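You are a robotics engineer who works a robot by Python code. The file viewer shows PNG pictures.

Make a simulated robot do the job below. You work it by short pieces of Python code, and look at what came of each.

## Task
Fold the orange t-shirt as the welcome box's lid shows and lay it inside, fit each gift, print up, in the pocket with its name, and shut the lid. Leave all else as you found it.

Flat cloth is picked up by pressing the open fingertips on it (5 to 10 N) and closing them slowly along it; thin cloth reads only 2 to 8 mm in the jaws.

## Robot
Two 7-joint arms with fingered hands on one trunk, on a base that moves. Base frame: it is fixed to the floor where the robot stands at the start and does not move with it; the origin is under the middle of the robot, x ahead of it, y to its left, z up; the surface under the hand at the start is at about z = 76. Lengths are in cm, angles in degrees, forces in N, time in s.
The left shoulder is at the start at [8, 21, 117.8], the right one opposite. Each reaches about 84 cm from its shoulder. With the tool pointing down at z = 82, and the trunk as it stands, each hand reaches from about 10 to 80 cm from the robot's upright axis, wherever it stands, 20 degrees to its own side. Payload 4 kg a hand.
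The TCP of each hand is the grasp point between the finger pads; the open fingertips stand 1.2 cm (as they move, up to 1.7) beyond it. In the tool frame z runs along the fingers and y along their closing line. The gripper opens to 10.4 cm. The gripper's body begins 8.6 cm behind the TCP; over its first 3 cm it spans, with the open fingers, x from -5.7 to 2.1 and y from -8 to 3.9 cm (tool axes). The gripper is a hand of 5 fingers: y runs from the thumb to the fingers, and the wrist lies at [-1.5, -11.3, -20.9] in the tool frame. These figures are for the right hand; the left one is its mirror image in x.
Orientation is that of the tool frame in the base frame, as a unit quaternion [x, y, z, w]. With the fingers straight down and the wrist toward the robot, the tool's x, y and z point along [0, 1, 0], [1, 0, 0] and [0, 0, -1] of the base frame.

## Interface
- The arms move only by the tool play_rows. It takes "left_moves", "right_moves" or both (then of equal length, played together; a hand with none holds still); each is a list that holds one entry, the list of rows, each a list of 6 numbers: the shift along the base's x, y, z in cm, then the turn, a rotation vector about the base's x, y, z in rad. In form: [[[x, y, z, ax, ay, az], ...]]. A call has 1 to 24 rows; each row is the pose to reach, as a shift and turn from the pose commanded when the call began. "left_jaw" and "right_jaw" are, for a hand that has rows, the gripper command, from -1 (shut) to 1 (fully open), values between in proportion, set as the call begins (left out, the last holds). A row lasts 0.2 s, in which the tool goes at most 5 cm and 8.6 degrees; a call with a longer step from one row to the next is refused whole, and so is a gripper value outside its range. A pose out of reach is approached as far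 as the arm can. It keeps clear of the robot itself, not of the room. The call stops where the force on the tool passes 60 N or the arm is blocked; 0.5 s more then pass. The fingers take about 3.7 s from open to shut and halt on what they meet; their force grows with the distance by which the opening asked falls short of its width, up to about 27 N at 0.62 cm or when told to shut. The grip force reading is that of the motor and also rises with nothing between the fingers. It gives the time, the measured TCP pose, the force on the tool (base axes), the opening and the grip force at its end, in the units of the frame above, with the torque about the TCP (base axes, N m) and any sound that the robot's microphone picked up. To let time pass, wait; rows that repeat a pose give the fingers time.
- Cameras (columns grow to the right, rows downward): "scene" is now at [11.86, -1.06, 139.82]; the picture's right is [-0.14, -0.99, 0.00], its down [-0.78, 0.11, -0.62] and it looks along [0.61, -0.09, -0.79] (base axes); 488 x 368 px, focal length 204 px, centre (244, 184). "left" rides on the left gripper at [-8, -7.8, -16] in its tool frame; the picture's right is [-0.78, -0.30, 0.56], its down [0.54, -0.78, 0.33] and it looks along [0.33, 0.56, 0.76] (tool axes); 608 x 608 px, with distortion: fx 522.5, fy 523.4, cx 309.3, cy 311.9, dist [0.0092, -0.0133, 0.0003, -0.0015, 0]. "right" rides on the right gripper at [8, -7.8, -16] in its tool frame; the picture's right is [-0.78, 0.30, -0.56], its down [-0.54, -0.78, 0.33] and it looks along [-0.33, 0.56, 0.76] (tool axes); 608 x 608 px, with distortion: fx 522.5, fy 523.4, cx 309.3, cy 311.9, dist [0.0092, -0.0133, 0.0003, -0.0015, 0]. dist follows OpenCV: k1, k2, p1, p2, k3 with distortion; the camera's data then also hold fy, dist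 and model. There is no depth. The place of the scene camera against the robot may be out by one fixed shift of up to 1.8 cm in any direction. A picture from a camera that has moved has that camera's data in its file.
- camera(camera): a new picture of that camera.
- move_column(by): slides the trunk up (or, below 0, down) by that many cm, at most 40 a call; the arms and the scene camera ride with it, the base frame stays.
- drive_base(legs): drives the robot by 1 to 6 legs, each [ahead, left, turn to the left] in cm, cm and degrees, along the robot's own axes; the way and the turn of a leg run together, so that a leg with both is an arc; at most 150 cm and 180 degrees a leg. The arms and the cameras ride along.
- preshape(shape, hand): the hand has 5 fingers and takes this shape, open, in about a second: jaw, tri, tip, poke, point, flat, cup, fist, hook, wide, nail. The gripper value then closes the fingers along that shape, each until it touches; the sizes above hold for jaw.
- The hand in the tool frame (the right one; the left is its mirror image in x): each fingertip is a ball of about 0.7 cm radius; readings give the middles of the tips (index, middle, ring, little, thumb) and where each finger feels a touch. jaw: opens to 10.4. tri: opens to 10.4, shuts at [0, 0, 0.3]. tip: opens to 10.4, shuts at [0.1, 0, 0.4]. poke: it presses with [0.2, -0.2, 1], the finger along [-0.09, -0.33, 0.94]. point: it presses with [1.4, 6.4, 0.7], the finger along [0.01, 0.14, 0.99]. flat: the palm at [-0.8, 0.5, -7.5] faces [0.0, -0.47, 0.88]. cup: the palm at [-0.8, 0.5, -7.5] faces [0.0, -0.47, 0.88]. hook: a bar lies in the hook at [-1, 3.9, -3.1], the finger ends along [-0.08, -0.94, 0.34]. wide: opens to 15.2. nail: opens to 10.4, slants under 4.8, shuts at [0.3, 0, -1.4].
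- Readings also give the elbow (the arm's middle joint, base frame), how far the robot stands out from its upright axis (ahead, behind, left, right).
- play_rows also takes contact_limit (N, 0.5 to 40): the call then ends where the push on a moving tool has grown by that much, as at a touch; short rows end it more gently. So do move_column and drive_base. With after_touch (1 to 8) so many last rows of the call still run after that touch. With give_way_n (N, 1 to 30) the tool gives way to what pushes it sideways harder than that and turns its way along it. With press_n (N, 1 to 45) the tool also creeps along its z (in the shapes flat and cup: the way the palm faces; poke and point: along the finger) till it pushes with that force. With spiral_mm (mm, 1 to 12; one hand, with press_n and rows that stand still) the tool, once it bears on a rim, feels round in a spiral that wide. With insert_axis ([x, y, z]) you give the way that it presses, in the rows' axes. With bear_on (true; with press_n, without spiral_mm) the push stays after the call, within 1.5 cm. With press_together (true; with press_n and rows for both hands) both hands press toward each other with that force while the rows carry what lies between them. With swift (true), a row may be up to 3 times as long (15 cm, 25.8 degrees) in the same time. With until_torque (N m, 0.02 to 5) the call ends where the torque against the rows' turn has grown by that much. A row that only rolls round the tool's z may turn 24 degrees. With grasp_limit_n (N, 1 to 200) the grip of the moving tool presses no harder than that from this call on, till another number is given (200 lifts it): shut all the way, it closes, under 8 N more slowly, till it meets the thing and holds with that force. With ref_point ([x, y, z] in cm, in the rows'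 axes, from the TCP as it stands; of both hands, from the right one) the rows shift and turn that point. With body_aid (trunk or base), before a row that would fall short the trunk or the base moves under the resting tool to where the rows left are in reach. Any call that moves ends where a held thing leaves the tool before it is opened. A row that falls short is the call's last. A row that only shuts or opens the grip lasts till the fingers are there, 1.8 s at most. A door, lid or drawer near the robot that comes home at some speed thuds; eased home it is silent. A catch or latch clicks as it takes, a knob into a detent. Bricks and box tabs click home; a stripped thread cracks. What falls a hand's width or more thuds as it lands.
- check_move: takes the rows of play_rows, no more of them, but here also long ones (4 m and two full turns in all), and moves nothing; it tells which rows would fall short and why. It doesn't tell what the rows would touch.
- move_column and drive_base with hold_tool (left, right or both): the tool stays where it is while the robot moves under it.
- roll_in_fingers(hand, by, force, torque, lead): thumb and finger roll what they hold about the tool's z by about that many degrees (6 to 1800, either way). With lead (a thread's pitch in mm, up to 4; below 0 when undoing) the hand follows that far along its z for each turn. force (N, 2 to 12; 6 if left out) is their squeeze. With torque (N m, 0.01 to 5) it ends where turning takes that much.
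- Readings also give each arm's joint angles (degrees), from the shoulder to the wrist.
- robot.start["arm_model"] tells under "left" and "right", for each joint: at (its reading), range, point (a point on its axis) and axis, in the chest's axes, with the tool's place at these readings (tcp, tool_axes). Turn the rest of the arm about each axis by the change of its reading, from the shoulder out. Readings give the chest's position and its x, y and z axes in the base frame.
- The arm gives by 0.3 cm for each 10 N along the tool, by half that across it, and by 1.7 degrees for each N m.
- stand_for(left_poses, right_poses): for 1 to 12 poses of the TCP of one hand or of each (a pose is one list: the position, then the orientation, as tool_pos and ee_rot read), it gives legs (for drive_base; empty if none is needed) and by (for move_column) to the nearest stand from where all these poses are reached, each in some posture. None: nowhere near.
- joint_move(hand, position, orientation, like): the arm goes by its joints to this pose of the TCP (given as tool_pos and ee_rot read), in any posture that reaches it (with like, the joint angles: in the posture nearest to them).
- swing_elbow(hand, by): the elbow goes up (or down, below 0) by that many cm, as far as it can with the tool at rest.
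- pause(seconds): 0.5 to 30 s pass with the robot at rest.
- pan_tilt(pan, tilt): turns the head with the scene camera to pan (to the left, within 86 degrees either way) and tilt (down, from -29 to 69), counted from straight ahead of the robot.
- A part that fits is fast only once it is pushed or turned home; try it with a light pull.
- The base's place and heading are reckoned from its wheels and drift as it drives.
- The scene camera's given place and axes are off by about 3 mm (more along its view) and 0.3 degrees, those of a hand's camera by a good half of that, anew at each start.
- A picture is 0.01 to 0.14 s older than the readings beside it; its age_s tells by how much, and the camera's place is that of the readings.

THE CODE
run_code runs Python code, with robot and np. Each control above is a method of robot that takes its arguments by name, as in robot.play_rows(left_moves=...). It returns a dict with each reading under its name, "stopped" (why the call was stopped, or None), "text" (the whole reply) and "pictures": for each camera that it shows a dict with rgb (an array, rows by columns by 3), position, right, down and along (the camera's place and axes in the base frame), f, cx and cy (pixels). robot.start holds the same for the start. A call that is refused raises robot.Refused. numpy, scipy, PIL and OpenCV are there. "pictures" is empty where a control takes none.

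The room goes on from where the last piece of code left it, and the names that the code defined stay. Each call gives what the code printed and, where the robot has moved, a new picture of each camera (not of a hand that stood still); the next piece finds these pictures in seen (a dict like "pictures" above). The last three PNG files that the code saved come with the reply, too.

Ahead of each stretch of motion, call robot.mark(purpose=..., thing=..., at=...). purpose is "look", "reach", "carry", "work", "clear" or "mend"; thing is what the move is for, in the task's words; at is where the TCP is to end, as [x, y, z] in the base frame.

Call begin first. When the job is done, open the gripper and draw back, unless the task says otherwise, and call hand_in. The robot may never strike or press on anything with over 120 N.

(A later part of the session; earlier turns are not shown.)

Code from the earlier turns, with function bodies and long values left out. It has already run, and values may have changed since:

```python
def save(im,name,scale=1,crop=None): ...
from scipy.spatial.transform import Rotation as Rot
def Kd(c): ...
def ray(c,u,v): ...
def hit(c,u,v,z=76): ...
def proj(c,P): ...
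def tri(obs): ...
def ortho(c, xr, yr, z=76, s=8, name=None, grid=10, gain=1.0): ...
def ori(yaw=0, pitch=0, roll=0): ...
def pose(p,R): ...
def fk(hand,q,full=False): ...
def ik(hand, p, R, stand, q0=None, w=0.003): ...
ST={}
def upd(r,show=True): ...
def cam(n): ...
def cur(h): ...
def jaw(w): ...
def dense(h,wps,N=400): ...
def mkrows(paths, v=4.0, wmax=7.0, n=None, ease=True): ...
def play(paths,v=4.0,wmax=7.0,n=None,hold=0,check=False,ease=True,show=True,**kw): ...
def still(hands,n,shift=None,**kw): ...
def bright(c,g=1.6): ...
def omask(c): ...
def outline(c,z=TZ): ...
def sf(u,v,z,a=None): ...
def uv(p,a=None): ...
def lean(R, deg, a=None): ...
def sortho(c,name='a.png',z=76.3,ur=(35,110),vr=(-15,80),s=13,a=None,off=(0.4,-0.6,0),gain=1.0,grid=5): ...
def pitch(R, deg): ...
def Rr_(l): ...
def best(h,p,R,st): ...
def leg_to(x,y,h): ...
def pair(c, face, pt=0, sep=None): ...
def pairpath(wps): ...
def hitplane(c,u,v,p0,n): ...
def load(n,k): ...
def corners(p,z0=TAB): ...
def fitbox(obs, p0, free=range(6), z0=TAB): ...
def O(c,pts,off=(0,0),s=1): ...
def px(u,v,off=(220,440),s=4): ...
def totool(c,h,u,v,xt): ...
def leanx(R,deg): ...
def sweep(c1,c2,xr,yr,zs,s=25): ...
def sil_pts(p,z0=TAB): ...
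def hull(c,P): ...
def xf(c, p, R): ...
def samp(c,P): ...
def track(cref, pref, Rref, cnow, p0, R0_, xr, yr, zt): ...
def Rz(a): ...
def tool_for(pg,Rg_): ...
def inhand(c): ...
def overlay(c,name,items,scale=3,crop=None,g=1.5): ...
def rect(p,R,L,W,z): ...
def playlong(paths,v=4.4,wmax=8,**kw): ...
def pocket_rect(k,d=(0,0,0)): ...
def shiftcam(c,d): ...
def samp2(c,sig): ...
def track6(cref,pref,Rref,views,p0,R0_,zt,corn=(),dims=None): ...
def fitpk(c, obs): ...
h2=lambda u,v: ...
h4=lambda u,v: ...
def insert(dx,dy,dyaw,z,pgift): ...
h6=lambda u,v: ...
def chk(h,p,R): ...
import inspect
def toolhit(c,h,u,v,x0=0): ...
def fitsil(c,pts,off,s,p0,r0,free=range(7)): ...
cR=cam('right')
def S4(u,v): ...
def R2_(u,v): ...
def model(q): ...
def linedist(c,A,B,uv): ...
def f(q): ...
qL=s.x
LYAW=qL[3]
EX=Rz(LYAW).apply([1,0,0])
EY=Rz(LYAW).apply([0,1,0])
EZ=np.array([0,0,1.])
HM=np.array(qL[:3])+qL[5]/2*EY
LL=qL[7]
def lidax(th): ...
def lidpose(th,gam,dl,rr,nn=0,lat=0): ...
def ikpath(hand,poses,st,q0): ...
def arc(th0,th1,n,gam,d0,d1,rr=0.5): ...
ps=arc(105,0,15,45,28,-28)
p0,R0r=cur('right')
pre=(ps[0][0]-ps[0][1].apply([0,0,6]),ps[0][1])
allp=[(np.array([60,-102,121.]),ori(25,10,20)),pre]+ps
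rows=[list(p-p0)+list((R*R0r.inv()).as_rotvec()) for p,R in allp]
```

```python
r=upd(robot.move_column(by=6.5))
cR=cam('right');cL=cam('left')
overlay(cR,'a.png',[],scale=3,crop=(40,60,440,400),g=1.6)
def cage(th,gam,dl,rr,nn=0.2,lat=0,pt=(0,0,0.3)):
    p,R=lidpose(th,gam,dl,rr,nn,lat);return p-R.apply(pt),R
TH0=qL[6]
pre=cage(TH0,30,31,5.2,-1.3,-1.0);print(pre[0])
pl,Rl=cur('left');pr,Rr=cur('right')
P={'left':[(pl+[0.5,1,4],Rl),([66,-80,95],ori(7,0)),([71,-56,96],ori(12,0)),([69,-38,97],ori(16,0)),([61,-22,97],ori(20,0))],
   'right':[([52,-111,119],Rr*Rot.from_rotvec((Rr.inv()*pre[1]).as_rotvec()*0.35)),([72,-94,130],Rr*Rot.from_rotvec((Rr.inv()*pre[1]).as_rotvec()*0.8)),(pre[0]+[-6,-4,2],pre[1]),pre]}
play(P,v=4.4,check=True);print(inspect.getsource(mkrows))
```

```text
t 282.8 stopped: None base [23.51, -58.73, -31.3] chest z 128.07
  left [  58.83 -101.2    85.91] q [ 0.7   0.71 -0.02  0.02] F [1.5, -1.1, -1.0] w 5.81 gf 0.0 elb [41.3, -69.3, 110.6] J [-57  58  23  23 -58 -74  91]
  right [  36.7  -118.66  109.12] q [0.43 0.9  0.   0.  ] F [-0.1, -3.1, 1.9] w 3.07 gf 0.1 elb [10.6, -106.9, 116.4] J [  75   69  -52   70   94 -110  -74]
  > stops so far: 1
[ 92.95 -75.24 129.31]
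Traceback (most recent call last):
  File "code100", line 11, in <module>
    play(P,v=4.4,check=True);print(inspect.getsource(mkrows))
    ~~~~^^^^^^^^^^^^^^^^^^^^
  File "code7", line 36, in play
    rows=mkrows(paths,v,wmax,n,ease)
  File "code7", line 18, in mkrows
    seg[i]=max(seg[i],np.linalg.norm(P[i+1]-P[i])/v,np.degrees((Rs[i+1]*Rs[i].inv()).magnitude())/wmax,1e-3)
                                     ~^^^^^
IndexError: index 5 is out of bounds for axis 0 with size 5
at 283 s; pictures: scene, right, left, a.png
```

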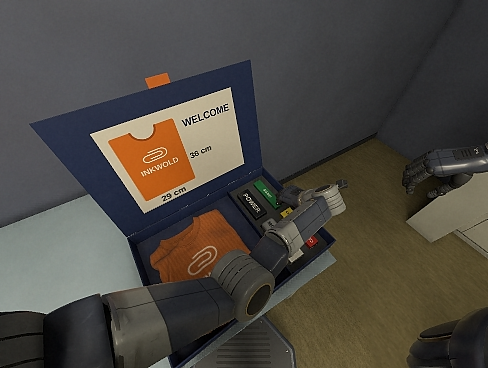

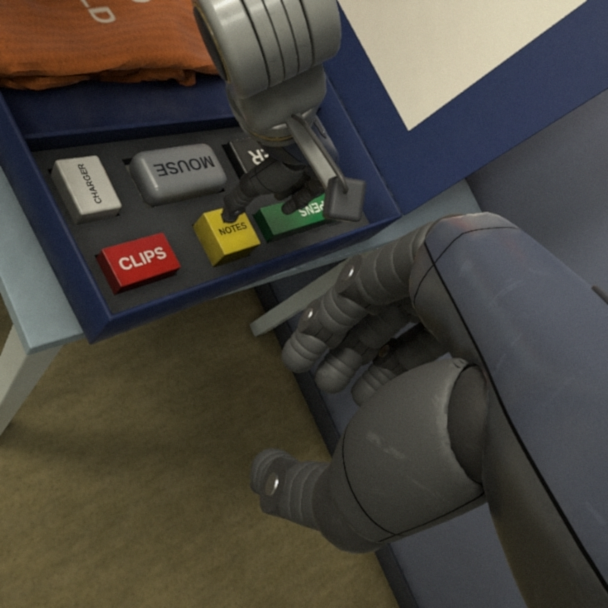

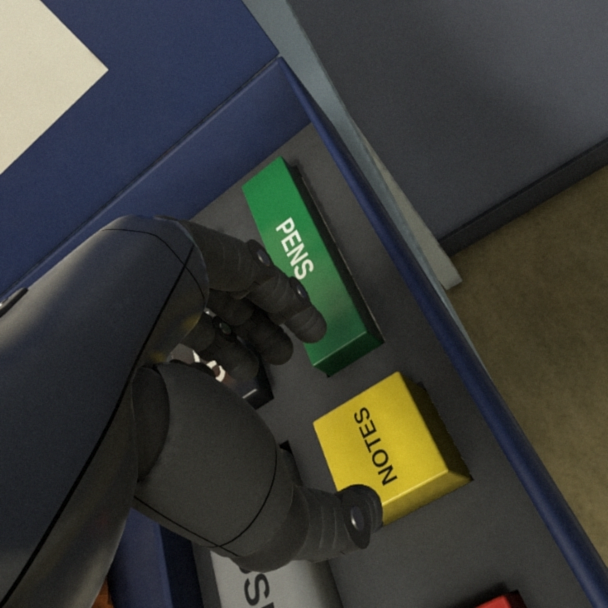

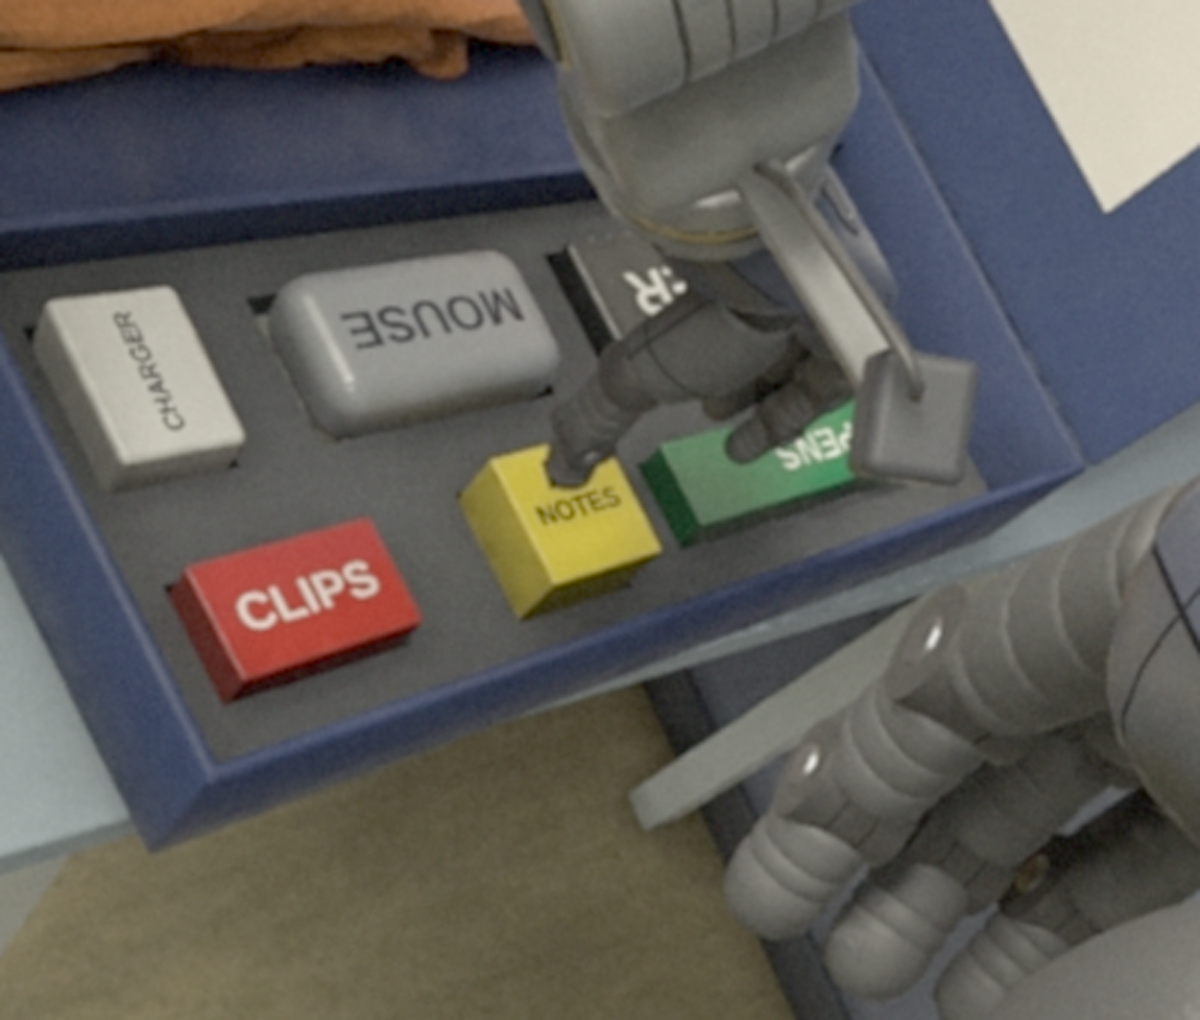

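```python
pl,Rl=cur('left');pr,Rr=cur('right')
def sl(a,b,f): return a*Rot.from_rotvec((a.inv()*b).as_rotvec()*f)
P={'left':[(pl+[1.5,5,4.5],Rl),([66,-78,95],ori(7,0)),([71,-57,96],ori(12,0)),([69,-38,97],ori(16,0)),([61,-22,97],ori(20,0))],
   'right':[(pr+[2,0.5,2.5],sl(Rr,pre[1],0.06)),([53,-111,121],sl(Rr,pre[1],0.4)),([71,-95,130],sl(Rr,pre[1],0.78)),(pre[0]+[-7,-5,2],pre[1]),pre]}
play(P,v=4.4,check=True)
st=cage(TH0,30,31,0.6);print(st[0])
P2={'left':P['left']+[P['left'][-1]],'right':P['right']+[st]};play(P2,v=4.4,check=True);
```

```text
check 22 every row is in reach
left fingertips at the last pose, as now bent (base frame): [[64.5, -21.3, 96.7], [63.9, -19.7, 96.7], [63.4, -18.1, 97.1], [62.8, -16.9, 98.1], [57.4, -23.2, 96.8]]
right fingertips at the last pose, as now bent (base frame): [[95.2, -74.9, 129.8], [95.1, -76.3, 129.0], [95.0, -77.9, 128.6], [94.7, -79.9, 128.9], [90.9, -74.5, 128.7]]
[ 93.17 -74.23 124.48]
check 27 every row is in reach
left fingertips at the last pose, as now bent (base frame): [[64.5, -21.3, 96.7], [63.9, -19.7, 96.7], [63.4, -18.1, 97.1], [62.8, -16.9, 98.1], [57.4, -23.2, 96.8]]
right fingertips at the last pose, as now bent (base frame): [[95.5, -73.8, 125.0], [95.3, -75.3, 124.2], [95.2, -76.9, 123.8], [94.9, -78.9, 124.1], [91.1, -73.5, 123.9]]
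at 283 s; pictures: scene
```

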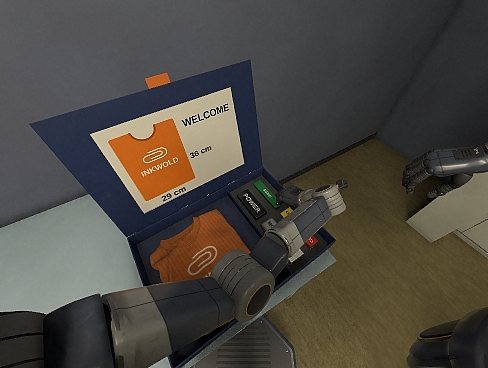

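```python
robot.mark(purpose='reach',thing="welcome box's lid tab",at=st[0].round(1).tolist())
r=play(P,v=4.4)
cR=cam('right');cS=cam('scene');cPreT=cR
M=model(qL)
items=[(np.array([M[k] for k in ('t1','t2','t3','t4')]),(0,255,255)),(np.array([M['TR']+(M['TL']-M['TR'])*t for t in np.linspace(0.2,0.8,12)]),(255,255,0))]
overlay(cR,'a.png',items,scale=2,g=1.5)
overlay(cS,'b.png',[],scale=4,crop=(80,150,360,368),g=1.6)
```

```text
t 288.3 stopped: None base [23.51, -58.74, -31.3] chest z 128.19
  left [ 60.9  -22.07  97.13] q [0.58 0.82 0.   0.  ] F [-0.3, -0.9, -2.0] w 5.81 gf 0.0 elb [23.7, -34.7, 106.2] J [ -4 -42  82 125  49 -73  -5]
  right [ 92.93 -75.14 129.46] q [ 0.73  0.62  0.26 -0.08] F [-0.1, -3.6, 0.7] w 3.07 gf 0.0 elb [48.1, -88.7, 133.8] J [-19 102 -66  20  81 -54  25]
  > left joints allow a turn about the tool's z of: [130.0, -80.0]
  > right joints allow a turn about the tool's z of: [20.0, -20.0]
  > stops so far: 1
at 288 s; pictures: scene, right, left, a.png, b.png
```

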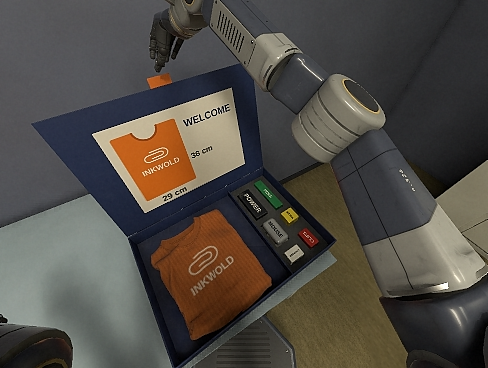

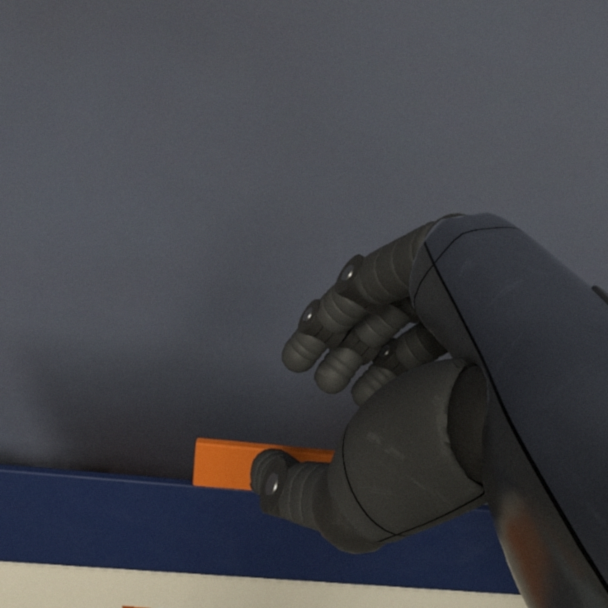

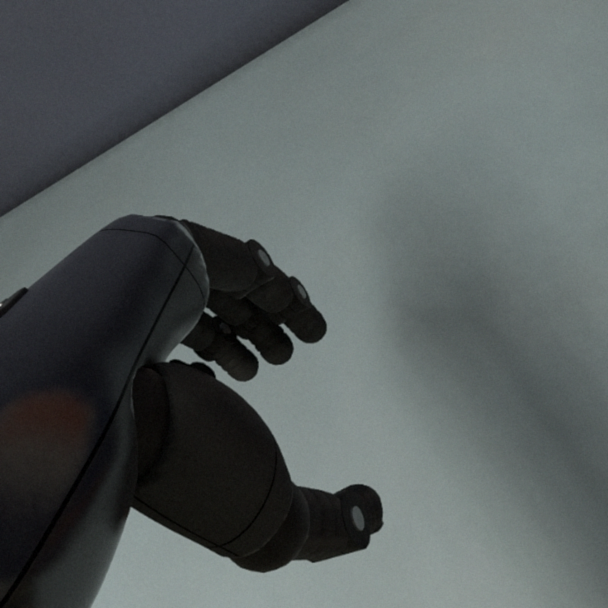

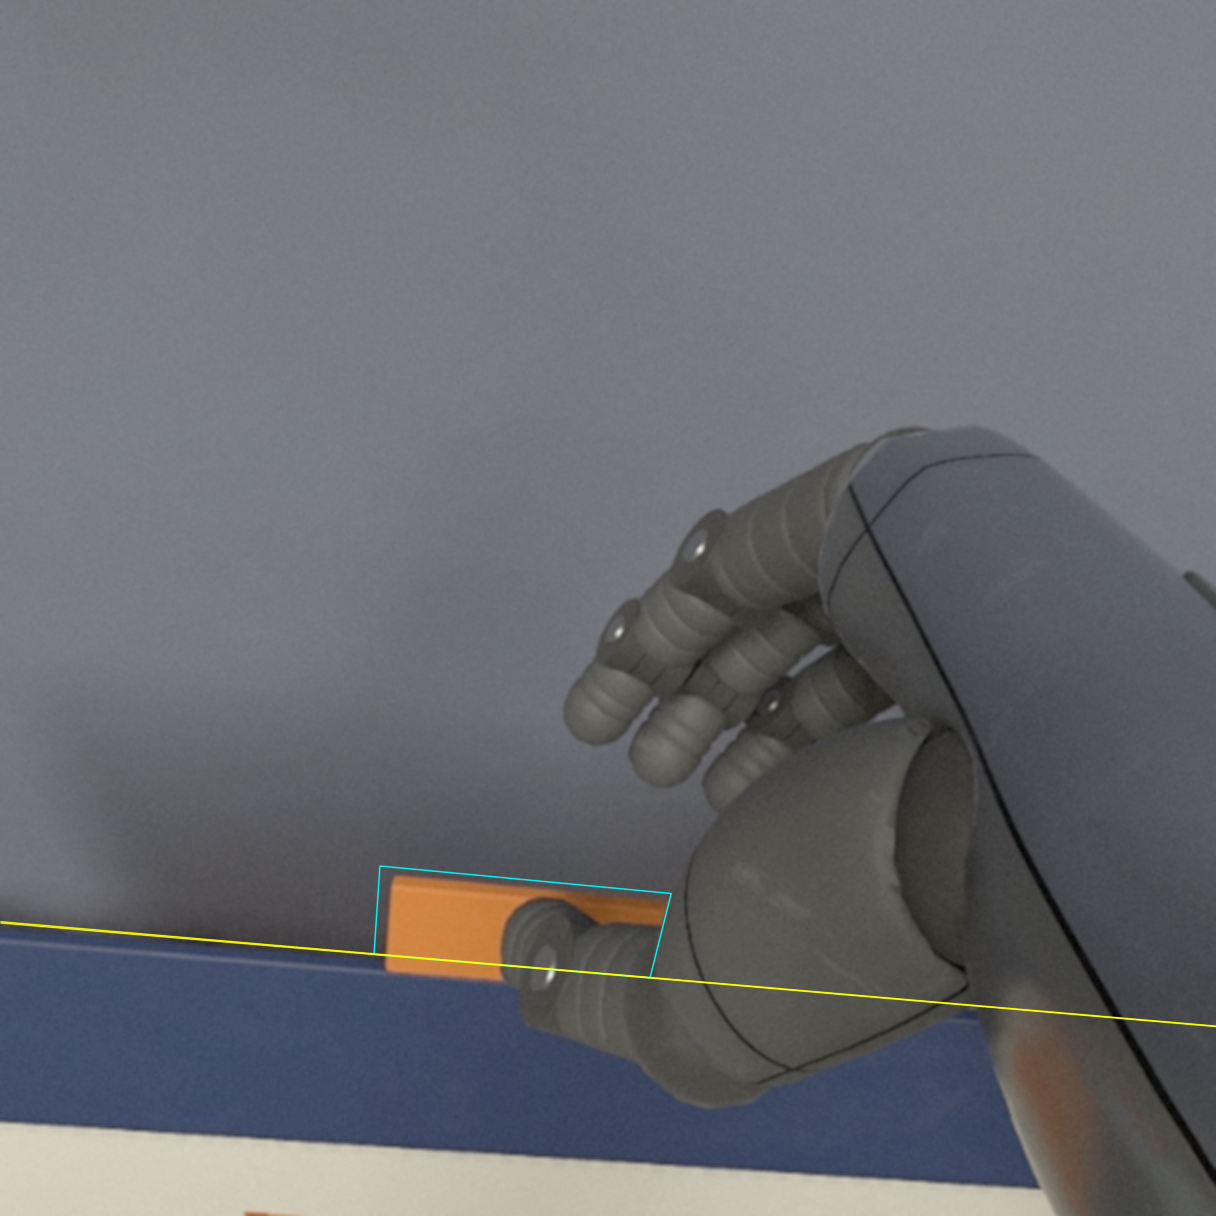

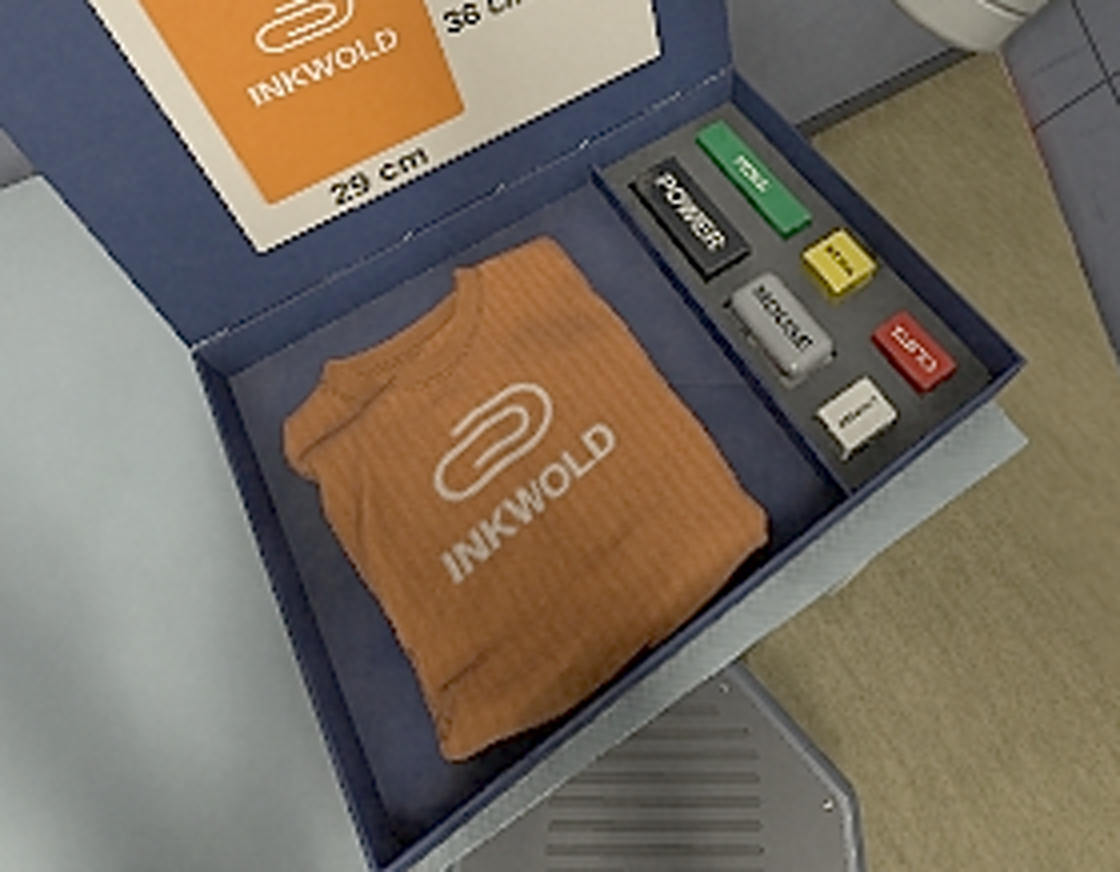

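```python
st=cage(TH0,30,31,0.4,0.0,-0.1)
r=play({'right':[(cage(TH0,30,31,2.8,-0.4,-0.4)[0],st[1]),st]},v=1.2)
cR=cam('right');cS=cam('scene')
overlay(cR,'a.png',items,scale=2,g=1.5)
overlay(cS,'b.png',[],scale=8,crop=(110,20,230,130),g=1.6)
```

```text
t 289.9 stopped: None base [23.51, -58.74, -31.3] chest z 128.08
  left [ 60.96 -21.99  97.07] q [0.58 0.82 0.   0.  ] F [0.1, -1.6, -2.2] w 5.81 gf 0.2 elb [23.7, -34.6, 106.1] J [ -4 -42  83 125  49 -74  -5]
  right [ 92.98 -74.28 124.31] q [ 0.73  0.63  0.26 -0.08] F [-0.9, -4.2, 1.3] w 3.07 gf 0.0 elb [48.0, -90.5, 130.8] J [-16  96 -70  28  81 -49  29]
  > right joints allow a turn about the tool's z of: [30.0, -30.0]
  > stops so far: 1
at 290 s; pictures: scene, right, a.png, b.png
```

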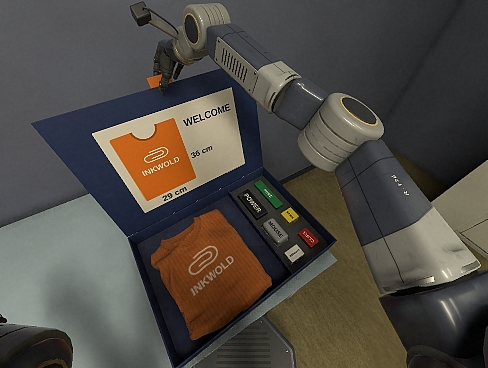

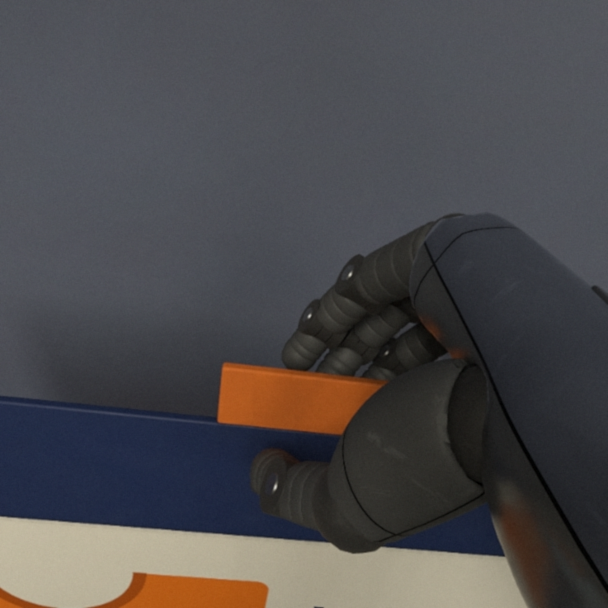

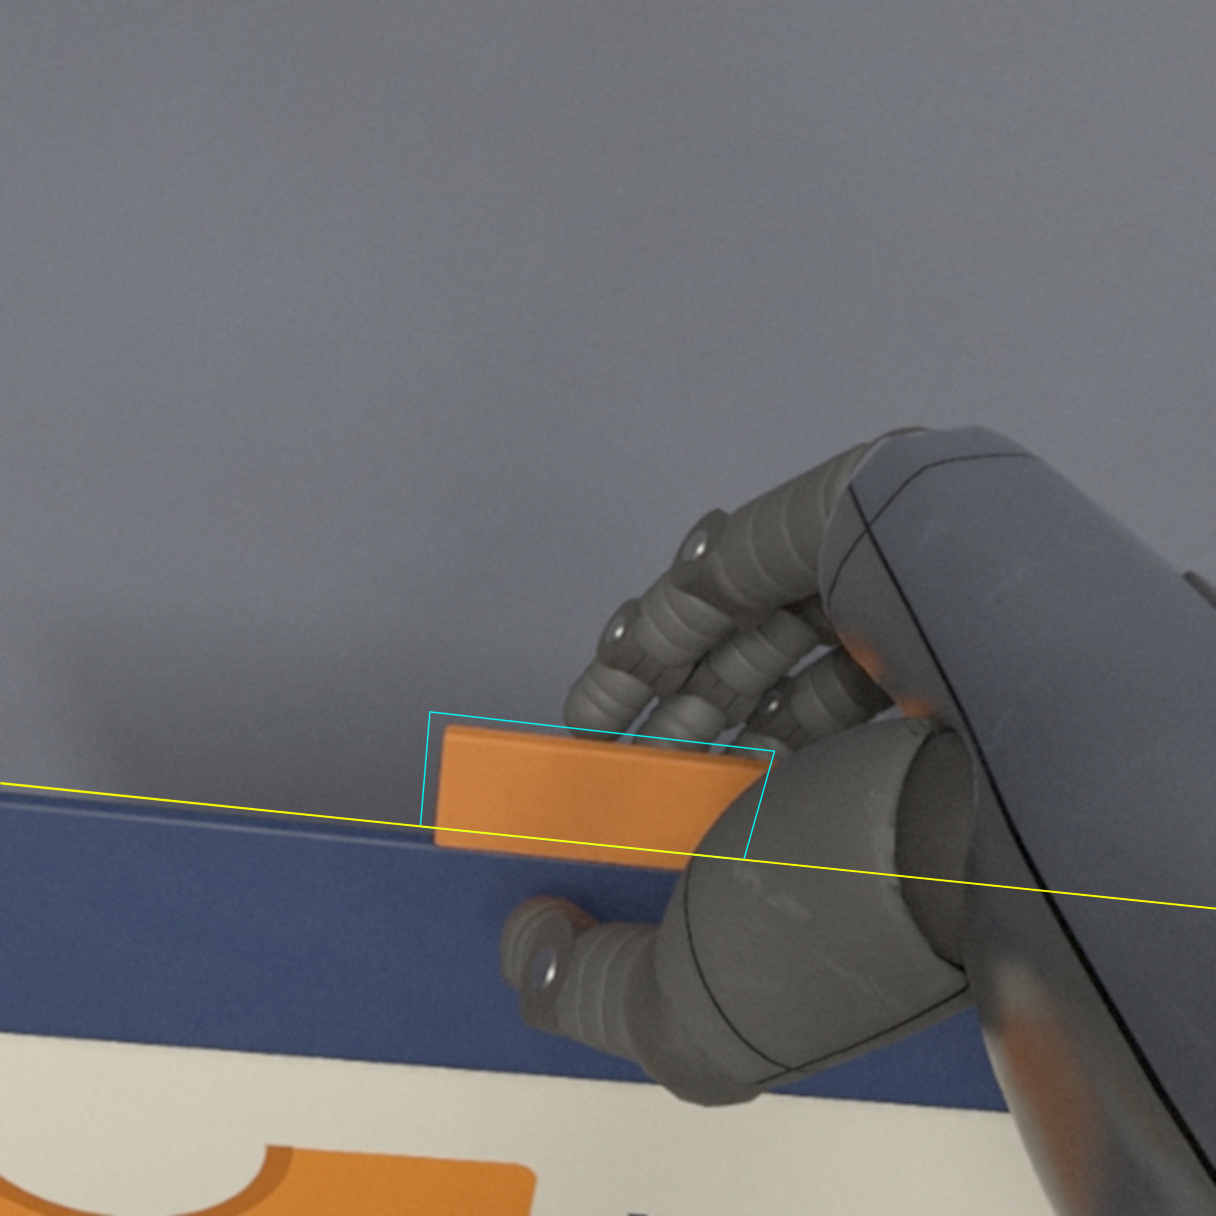

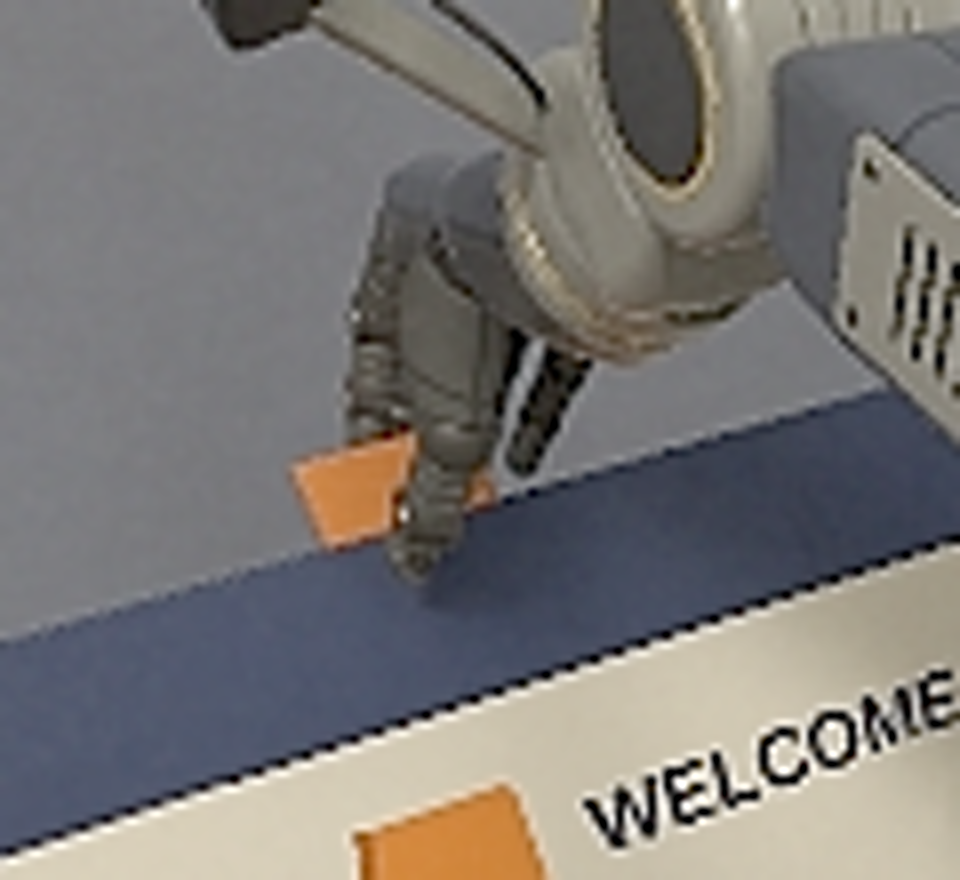

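```python
for a,b in [((394,877),(446,726)),((392,887),(445,736)),((386,970),(435,845))]:
    o1,d1=np.array(cPreT['position']),ray(cPreT,*R2_(*a));o2,d2=np.array(cR['position']),ray(cR,*R2_(*b))
    t=np.linalg.lstsq(np.c_[d1,-d2],o2-o1,rcond=None)[0];X=(o1+t[0]*d1+o2+t[1]*d2)/2;rad,nrm=lidax(TH0)
    print(X.round(2),'rad',((X-HM)@rad).round(2),'nrm',((X-HM)@nrm).round(2),'lat',((X-HM)@EY).round(2))
d=18.0;v=Rz(31.3).apply(-d*EX);print(v)
robot.mark(purpose='work',thing="welcome box's lid",at=(cur('right')[0]-d*EX).round(1).tolist())
r=upd(robot.drive_base(legs=[[float(v[0]),float(v[1]),0]],contact_limit=10))
cR=cam('right');cS=cam('scene')
overlay(cR,'a.png',[],scale=2,g=1.5)
overlay(cS,'b.png',[],scale=3,crop=(0,0,400,368),g=1.6)
```

```text
[ 93.31 -71.35 125.96] rad 44.67 nrm -0.04 lat 2.74
[ 93.03 -71.37 126.03] rad 44.66 nrm -0.33 lat 2.73
[ 92.49 -71.4  123.52] rad 42.1 nrm -0.2 lat 2.74
[-14.83 -10.21   0.  ]
t 299.1 stopped: None base [6.02, -60.0, -31.4] chest z 128.08
  left [ 43.19 -23.2   97.09] q [0.58 0.82 0.   0.  ] F [3.3, -0.2, -1.5] w 5.81 gf 0.1 elb [6.0, -35.7, 106.1] J [ -4 -42  83 125  49 -74  -5]
  right [ 75.12 -75.53 124.34] q [ 0.73  0.63  0.26 -0.08] F [0.8, -3.2, 2.0] w 3.07 gf 0.1 elb [30.2, -91.7, 130.8] J [-16  96 -70  28  81 -49  29]
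  > stops so far: 1
at 299 s; pictures: scene, right, left, a.png, b.png
```

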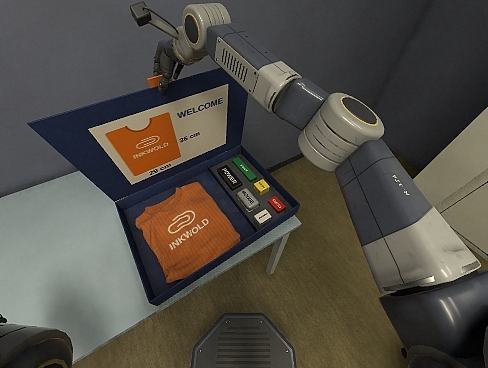

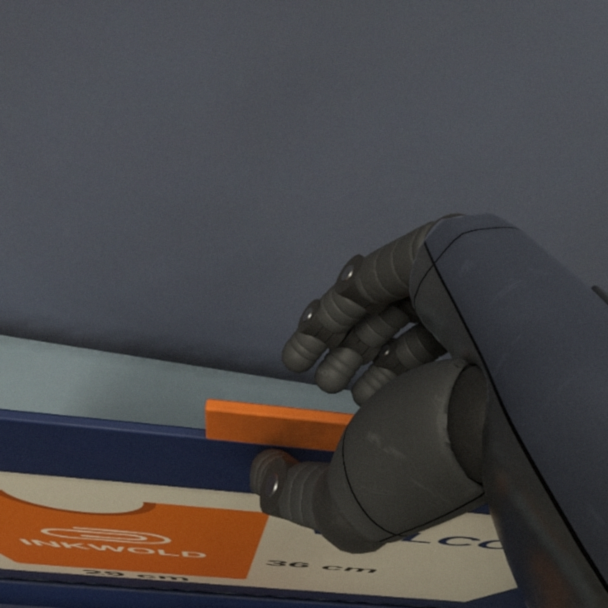

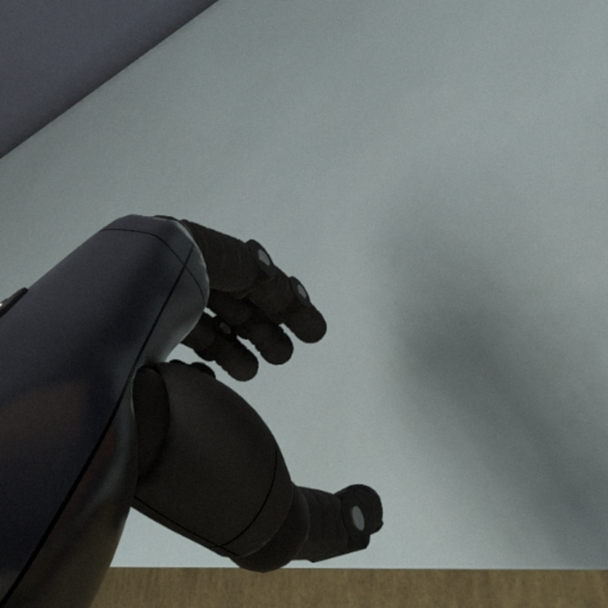

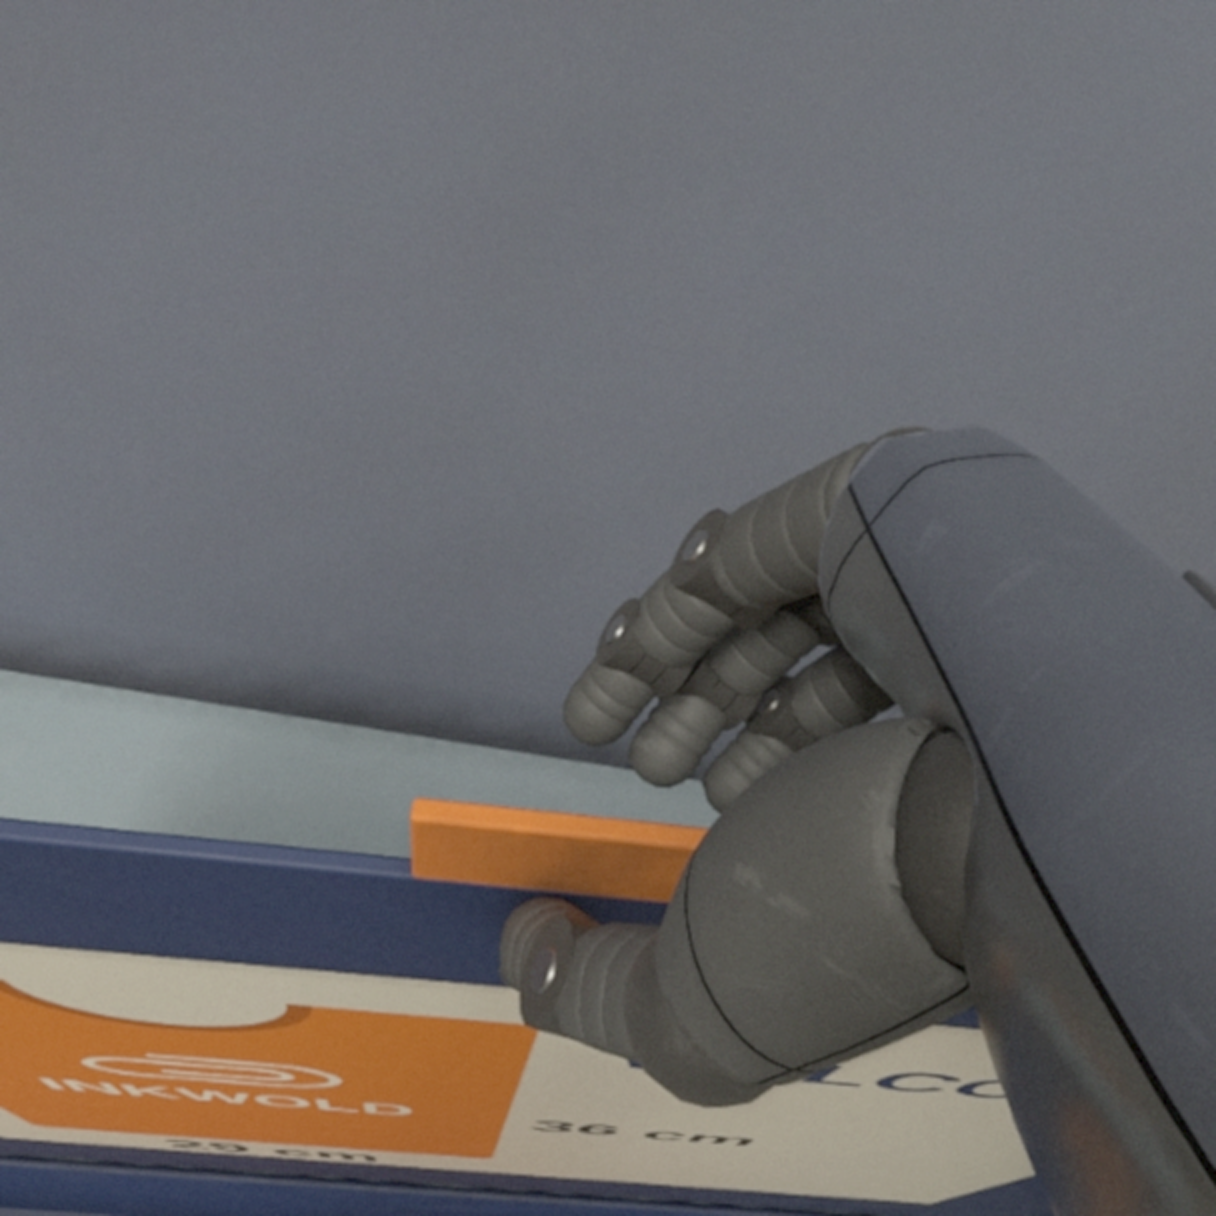

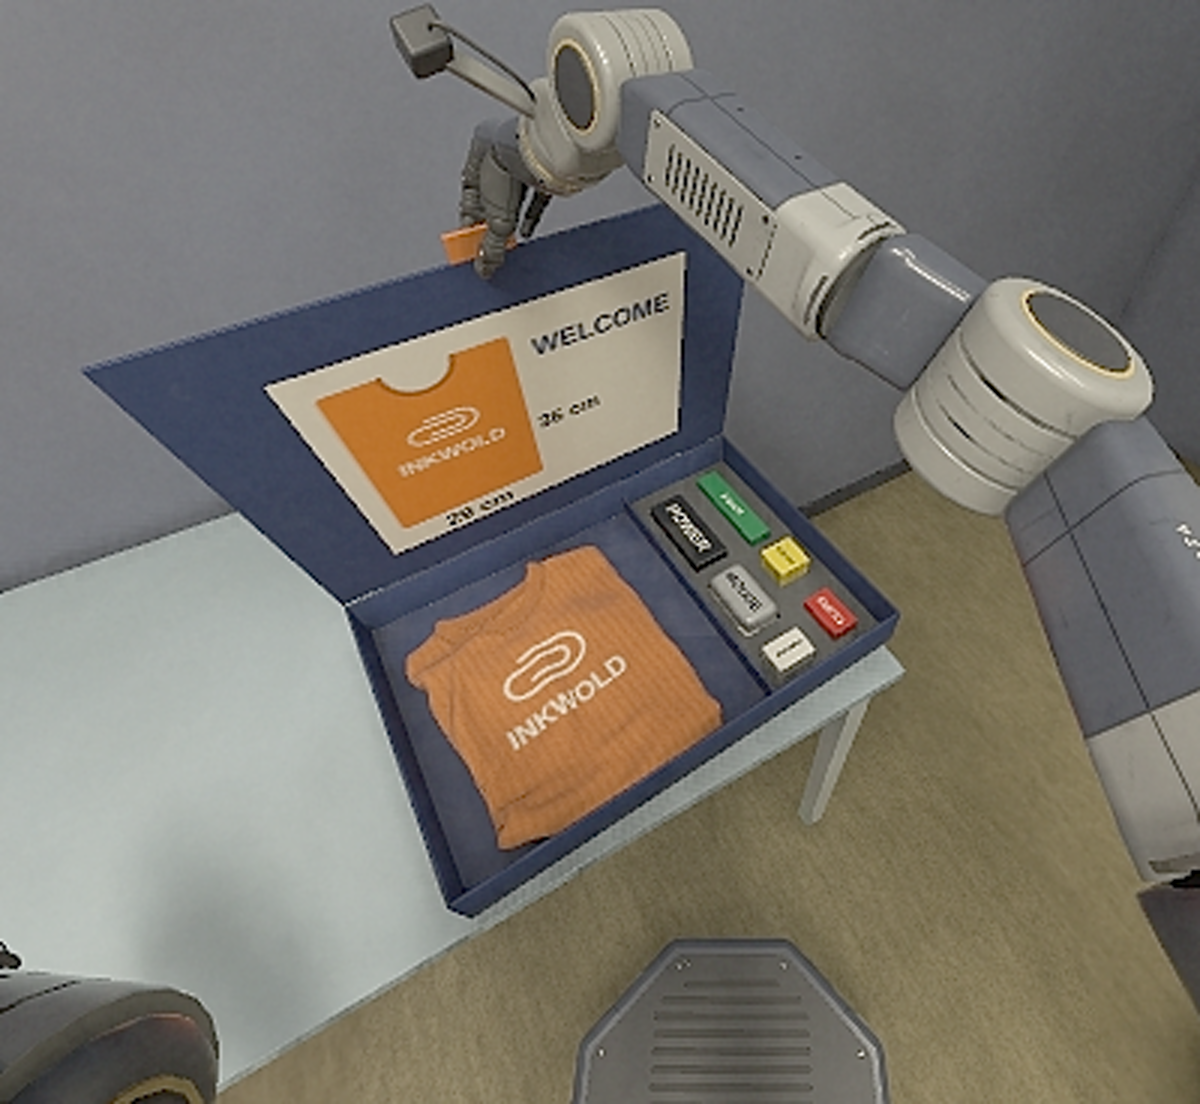

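```python
def S3(u,v): return ((u+.5)/3-.5,(v+.5)/3-.5)
cSs=shiftcam(cS,qL[10:13]);M=model(qL)
for k,uv in dict(HL=(344,605),HR=(724,434),FR=(899,614),FL=(449,907)).items(): print(k,hit(cSs,*S3(*uv),82.8).round(1),M[k].round(1))
def onlat(c,uv,lat):
    o=np.array(c['position']);d=ray(c,*uv);t=(lat-(o-HM)@EY)/(d@EY);X=o+t*d-HM;return X
def polar(X): return round(float(np.hypot(X@EX,X[2])),2),round(float(np.degrees(np.arctan2(X[2],-X@EX))),2),round(float(X@EY),2)
for uv in [(413,799),(412,817),(413,876)]: print(polar(onlat(cR,R2_(*uv),2.74)))
p,R=cur('right');THUMB=np.array(ST['right_fingertips'][4]);print('thumb',THUMB,polar(p+R.apply(THUMB)-HM),[polar(p+R.apply(t)-HM) for t in ST['right_fingertips'][:4]])
LT=42.1
def tpose(th,rt,gam=30,dl=None,nt=-0.8,lat=0.2):
    if dl is None: dl=np.interp(th,[0,20,50,79],[-26,-22,-8,5])
    p,R=lidpose(th,gam,dl,rt+LT-LL,nt,lat);return p-R.apply(THUMB),R
def rtf(th): return np.interp(th,[0,10,30,79],[1.3,1.1,0.5,0.1])
for gam1 in (30,20):
    ths=[72,64,56,48,40,32,24,16,8,0]
    P={'right':[tpose(t,rtf(t),np.interp(t,[0,79],[gam1,30])) for t in ths]}
    play(P,v=3.6,check=True)
print(tpose(78.5,0.1)[0],p,np.degrees((tpose(78.5,0.1)[1]*R.inv()).magnitude()))
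```

```text
HL [ 80.7 -44.9  82.8] [ 80.4 -44.8  82.8]
HR [  83.9 -105.1   82.8] [  83.8 -104.7   82.8]
FR [  41.7 -106.8   82.8] [  41.6 -107.1   82.8]
FL [ 38.5 -47.2  82.8] [ 38.2 -47.2  82.8]
(45.37, 78.61, 2.74)
(44.99, 78.46, 2.74)
(42.67, 78.37, 2.74)
thumb [ 0.   -2.29  0.3 ] (41.82, 77.5, 0.3) [(42.3, 83.6, -0.27), (41.51, 83.18, -1.72), (41.01, 82.71, -3.35), (41.38, 82.33, -5.33)]
check 19 every row is in reach
right fingertips at the last pose, as now bent (base frame): [[40.2, -75.4, 85.9], [41.1, -76.8, 85.9], [41.7, -78.3, 86.2], [41.8, -80.2, 86.9], [38.8, -77.0, 81.9]]
check 19 every row is in reach
right fingertips at the last pose, as now bent (base frame): [[40.4, -75.6, 85.9], [41.1, -77.2, 85.9], [41.4, -78.8, 86.2], [41.2, -80.7, 86.9], [38.8, -77.0, 81.9]]
[ 75.01 -75.17 124.84] [ 75.12 -75.53 124.34] 13.18812669114161
at 299 s; pictures: scene
```

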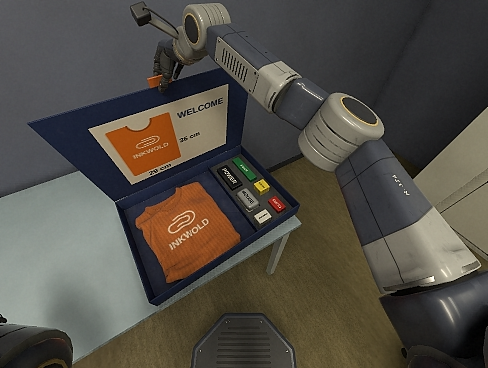

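```python
def rtf(th): return np.interp(th,[0,13,30,79],[1.3,0.8,0.4,0.0])
p,R=cur('right');E0=R*tpose(78.5,0.1)[1].inv()
def tp2(t):
    pp,RR=tpose(t,rtf(t),np.interp(t,[0,79],[24,30]));tip=pp+RR.apply(THUMB)
    RR=Rot.from_rotvec(E0.as_rotvec()*np.interp(t,[50,78.5],[0,1]))*RR;return tip-RR.apply(THUMB),RR
P={'right':[tp2(t) for t in [72,65,58,51,44,37,29,21,13]]}
robot.mark(purpose='work',thing="welcome box's lid",at=tp2(0)[0].round(1).tolist())
c=play(P,v=2.8,check=True)
assert 'every row is in reach' in c['text']
r=play(P,v=2.8)
cR=cam('right');cS=cam('scene')
overlay(cR,'a.png',[],scale=2,g=1.5)
overlay(cS,'b.png',[],scale=4,crop=(90,120,400,368),g=1.6)
```

```text
check 19 every row is in reach
right fingertips at the last pose, as now bent (base frame): [[42.4, -75.5, 95.3], [43.2, -77.0, 95.1], [43.7, -78.5, 95.3], [43.7, -80.4, 96.0], [40.2, -76.9, 91.6]]
t 303.9 stopped: None base [6.01, -60.0, -31.4] chest z 128.15
  left [ 43.13 -23.26  97.13] q [0.58 0.82 0.   0.  ] F [5.4, -1.0, -1.9] w 5.81 gf 0.1 elb [6.0, -35.7, 106.1] J [ -4 -42  82 125  48 -73  -5]
  right [ 41.21 -76.58  93.67] q [0.48 0.75 0.41 0.2 ] F [-0.2, -6.3, 1.6] w 3.22 gf 0.1 elb [-4.3, -101.7, 106.4] J [  72   41 -133   94   25   25   12]
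  > right_touch: [-, -, -, -, [0.01, -2.54, -2.12]]
  > right joints allow a turn about the tool's z of: [20.0, -170.0]
  > stops so far: 1
at 304 s; pictures: scene, right, a.png, b.png
```

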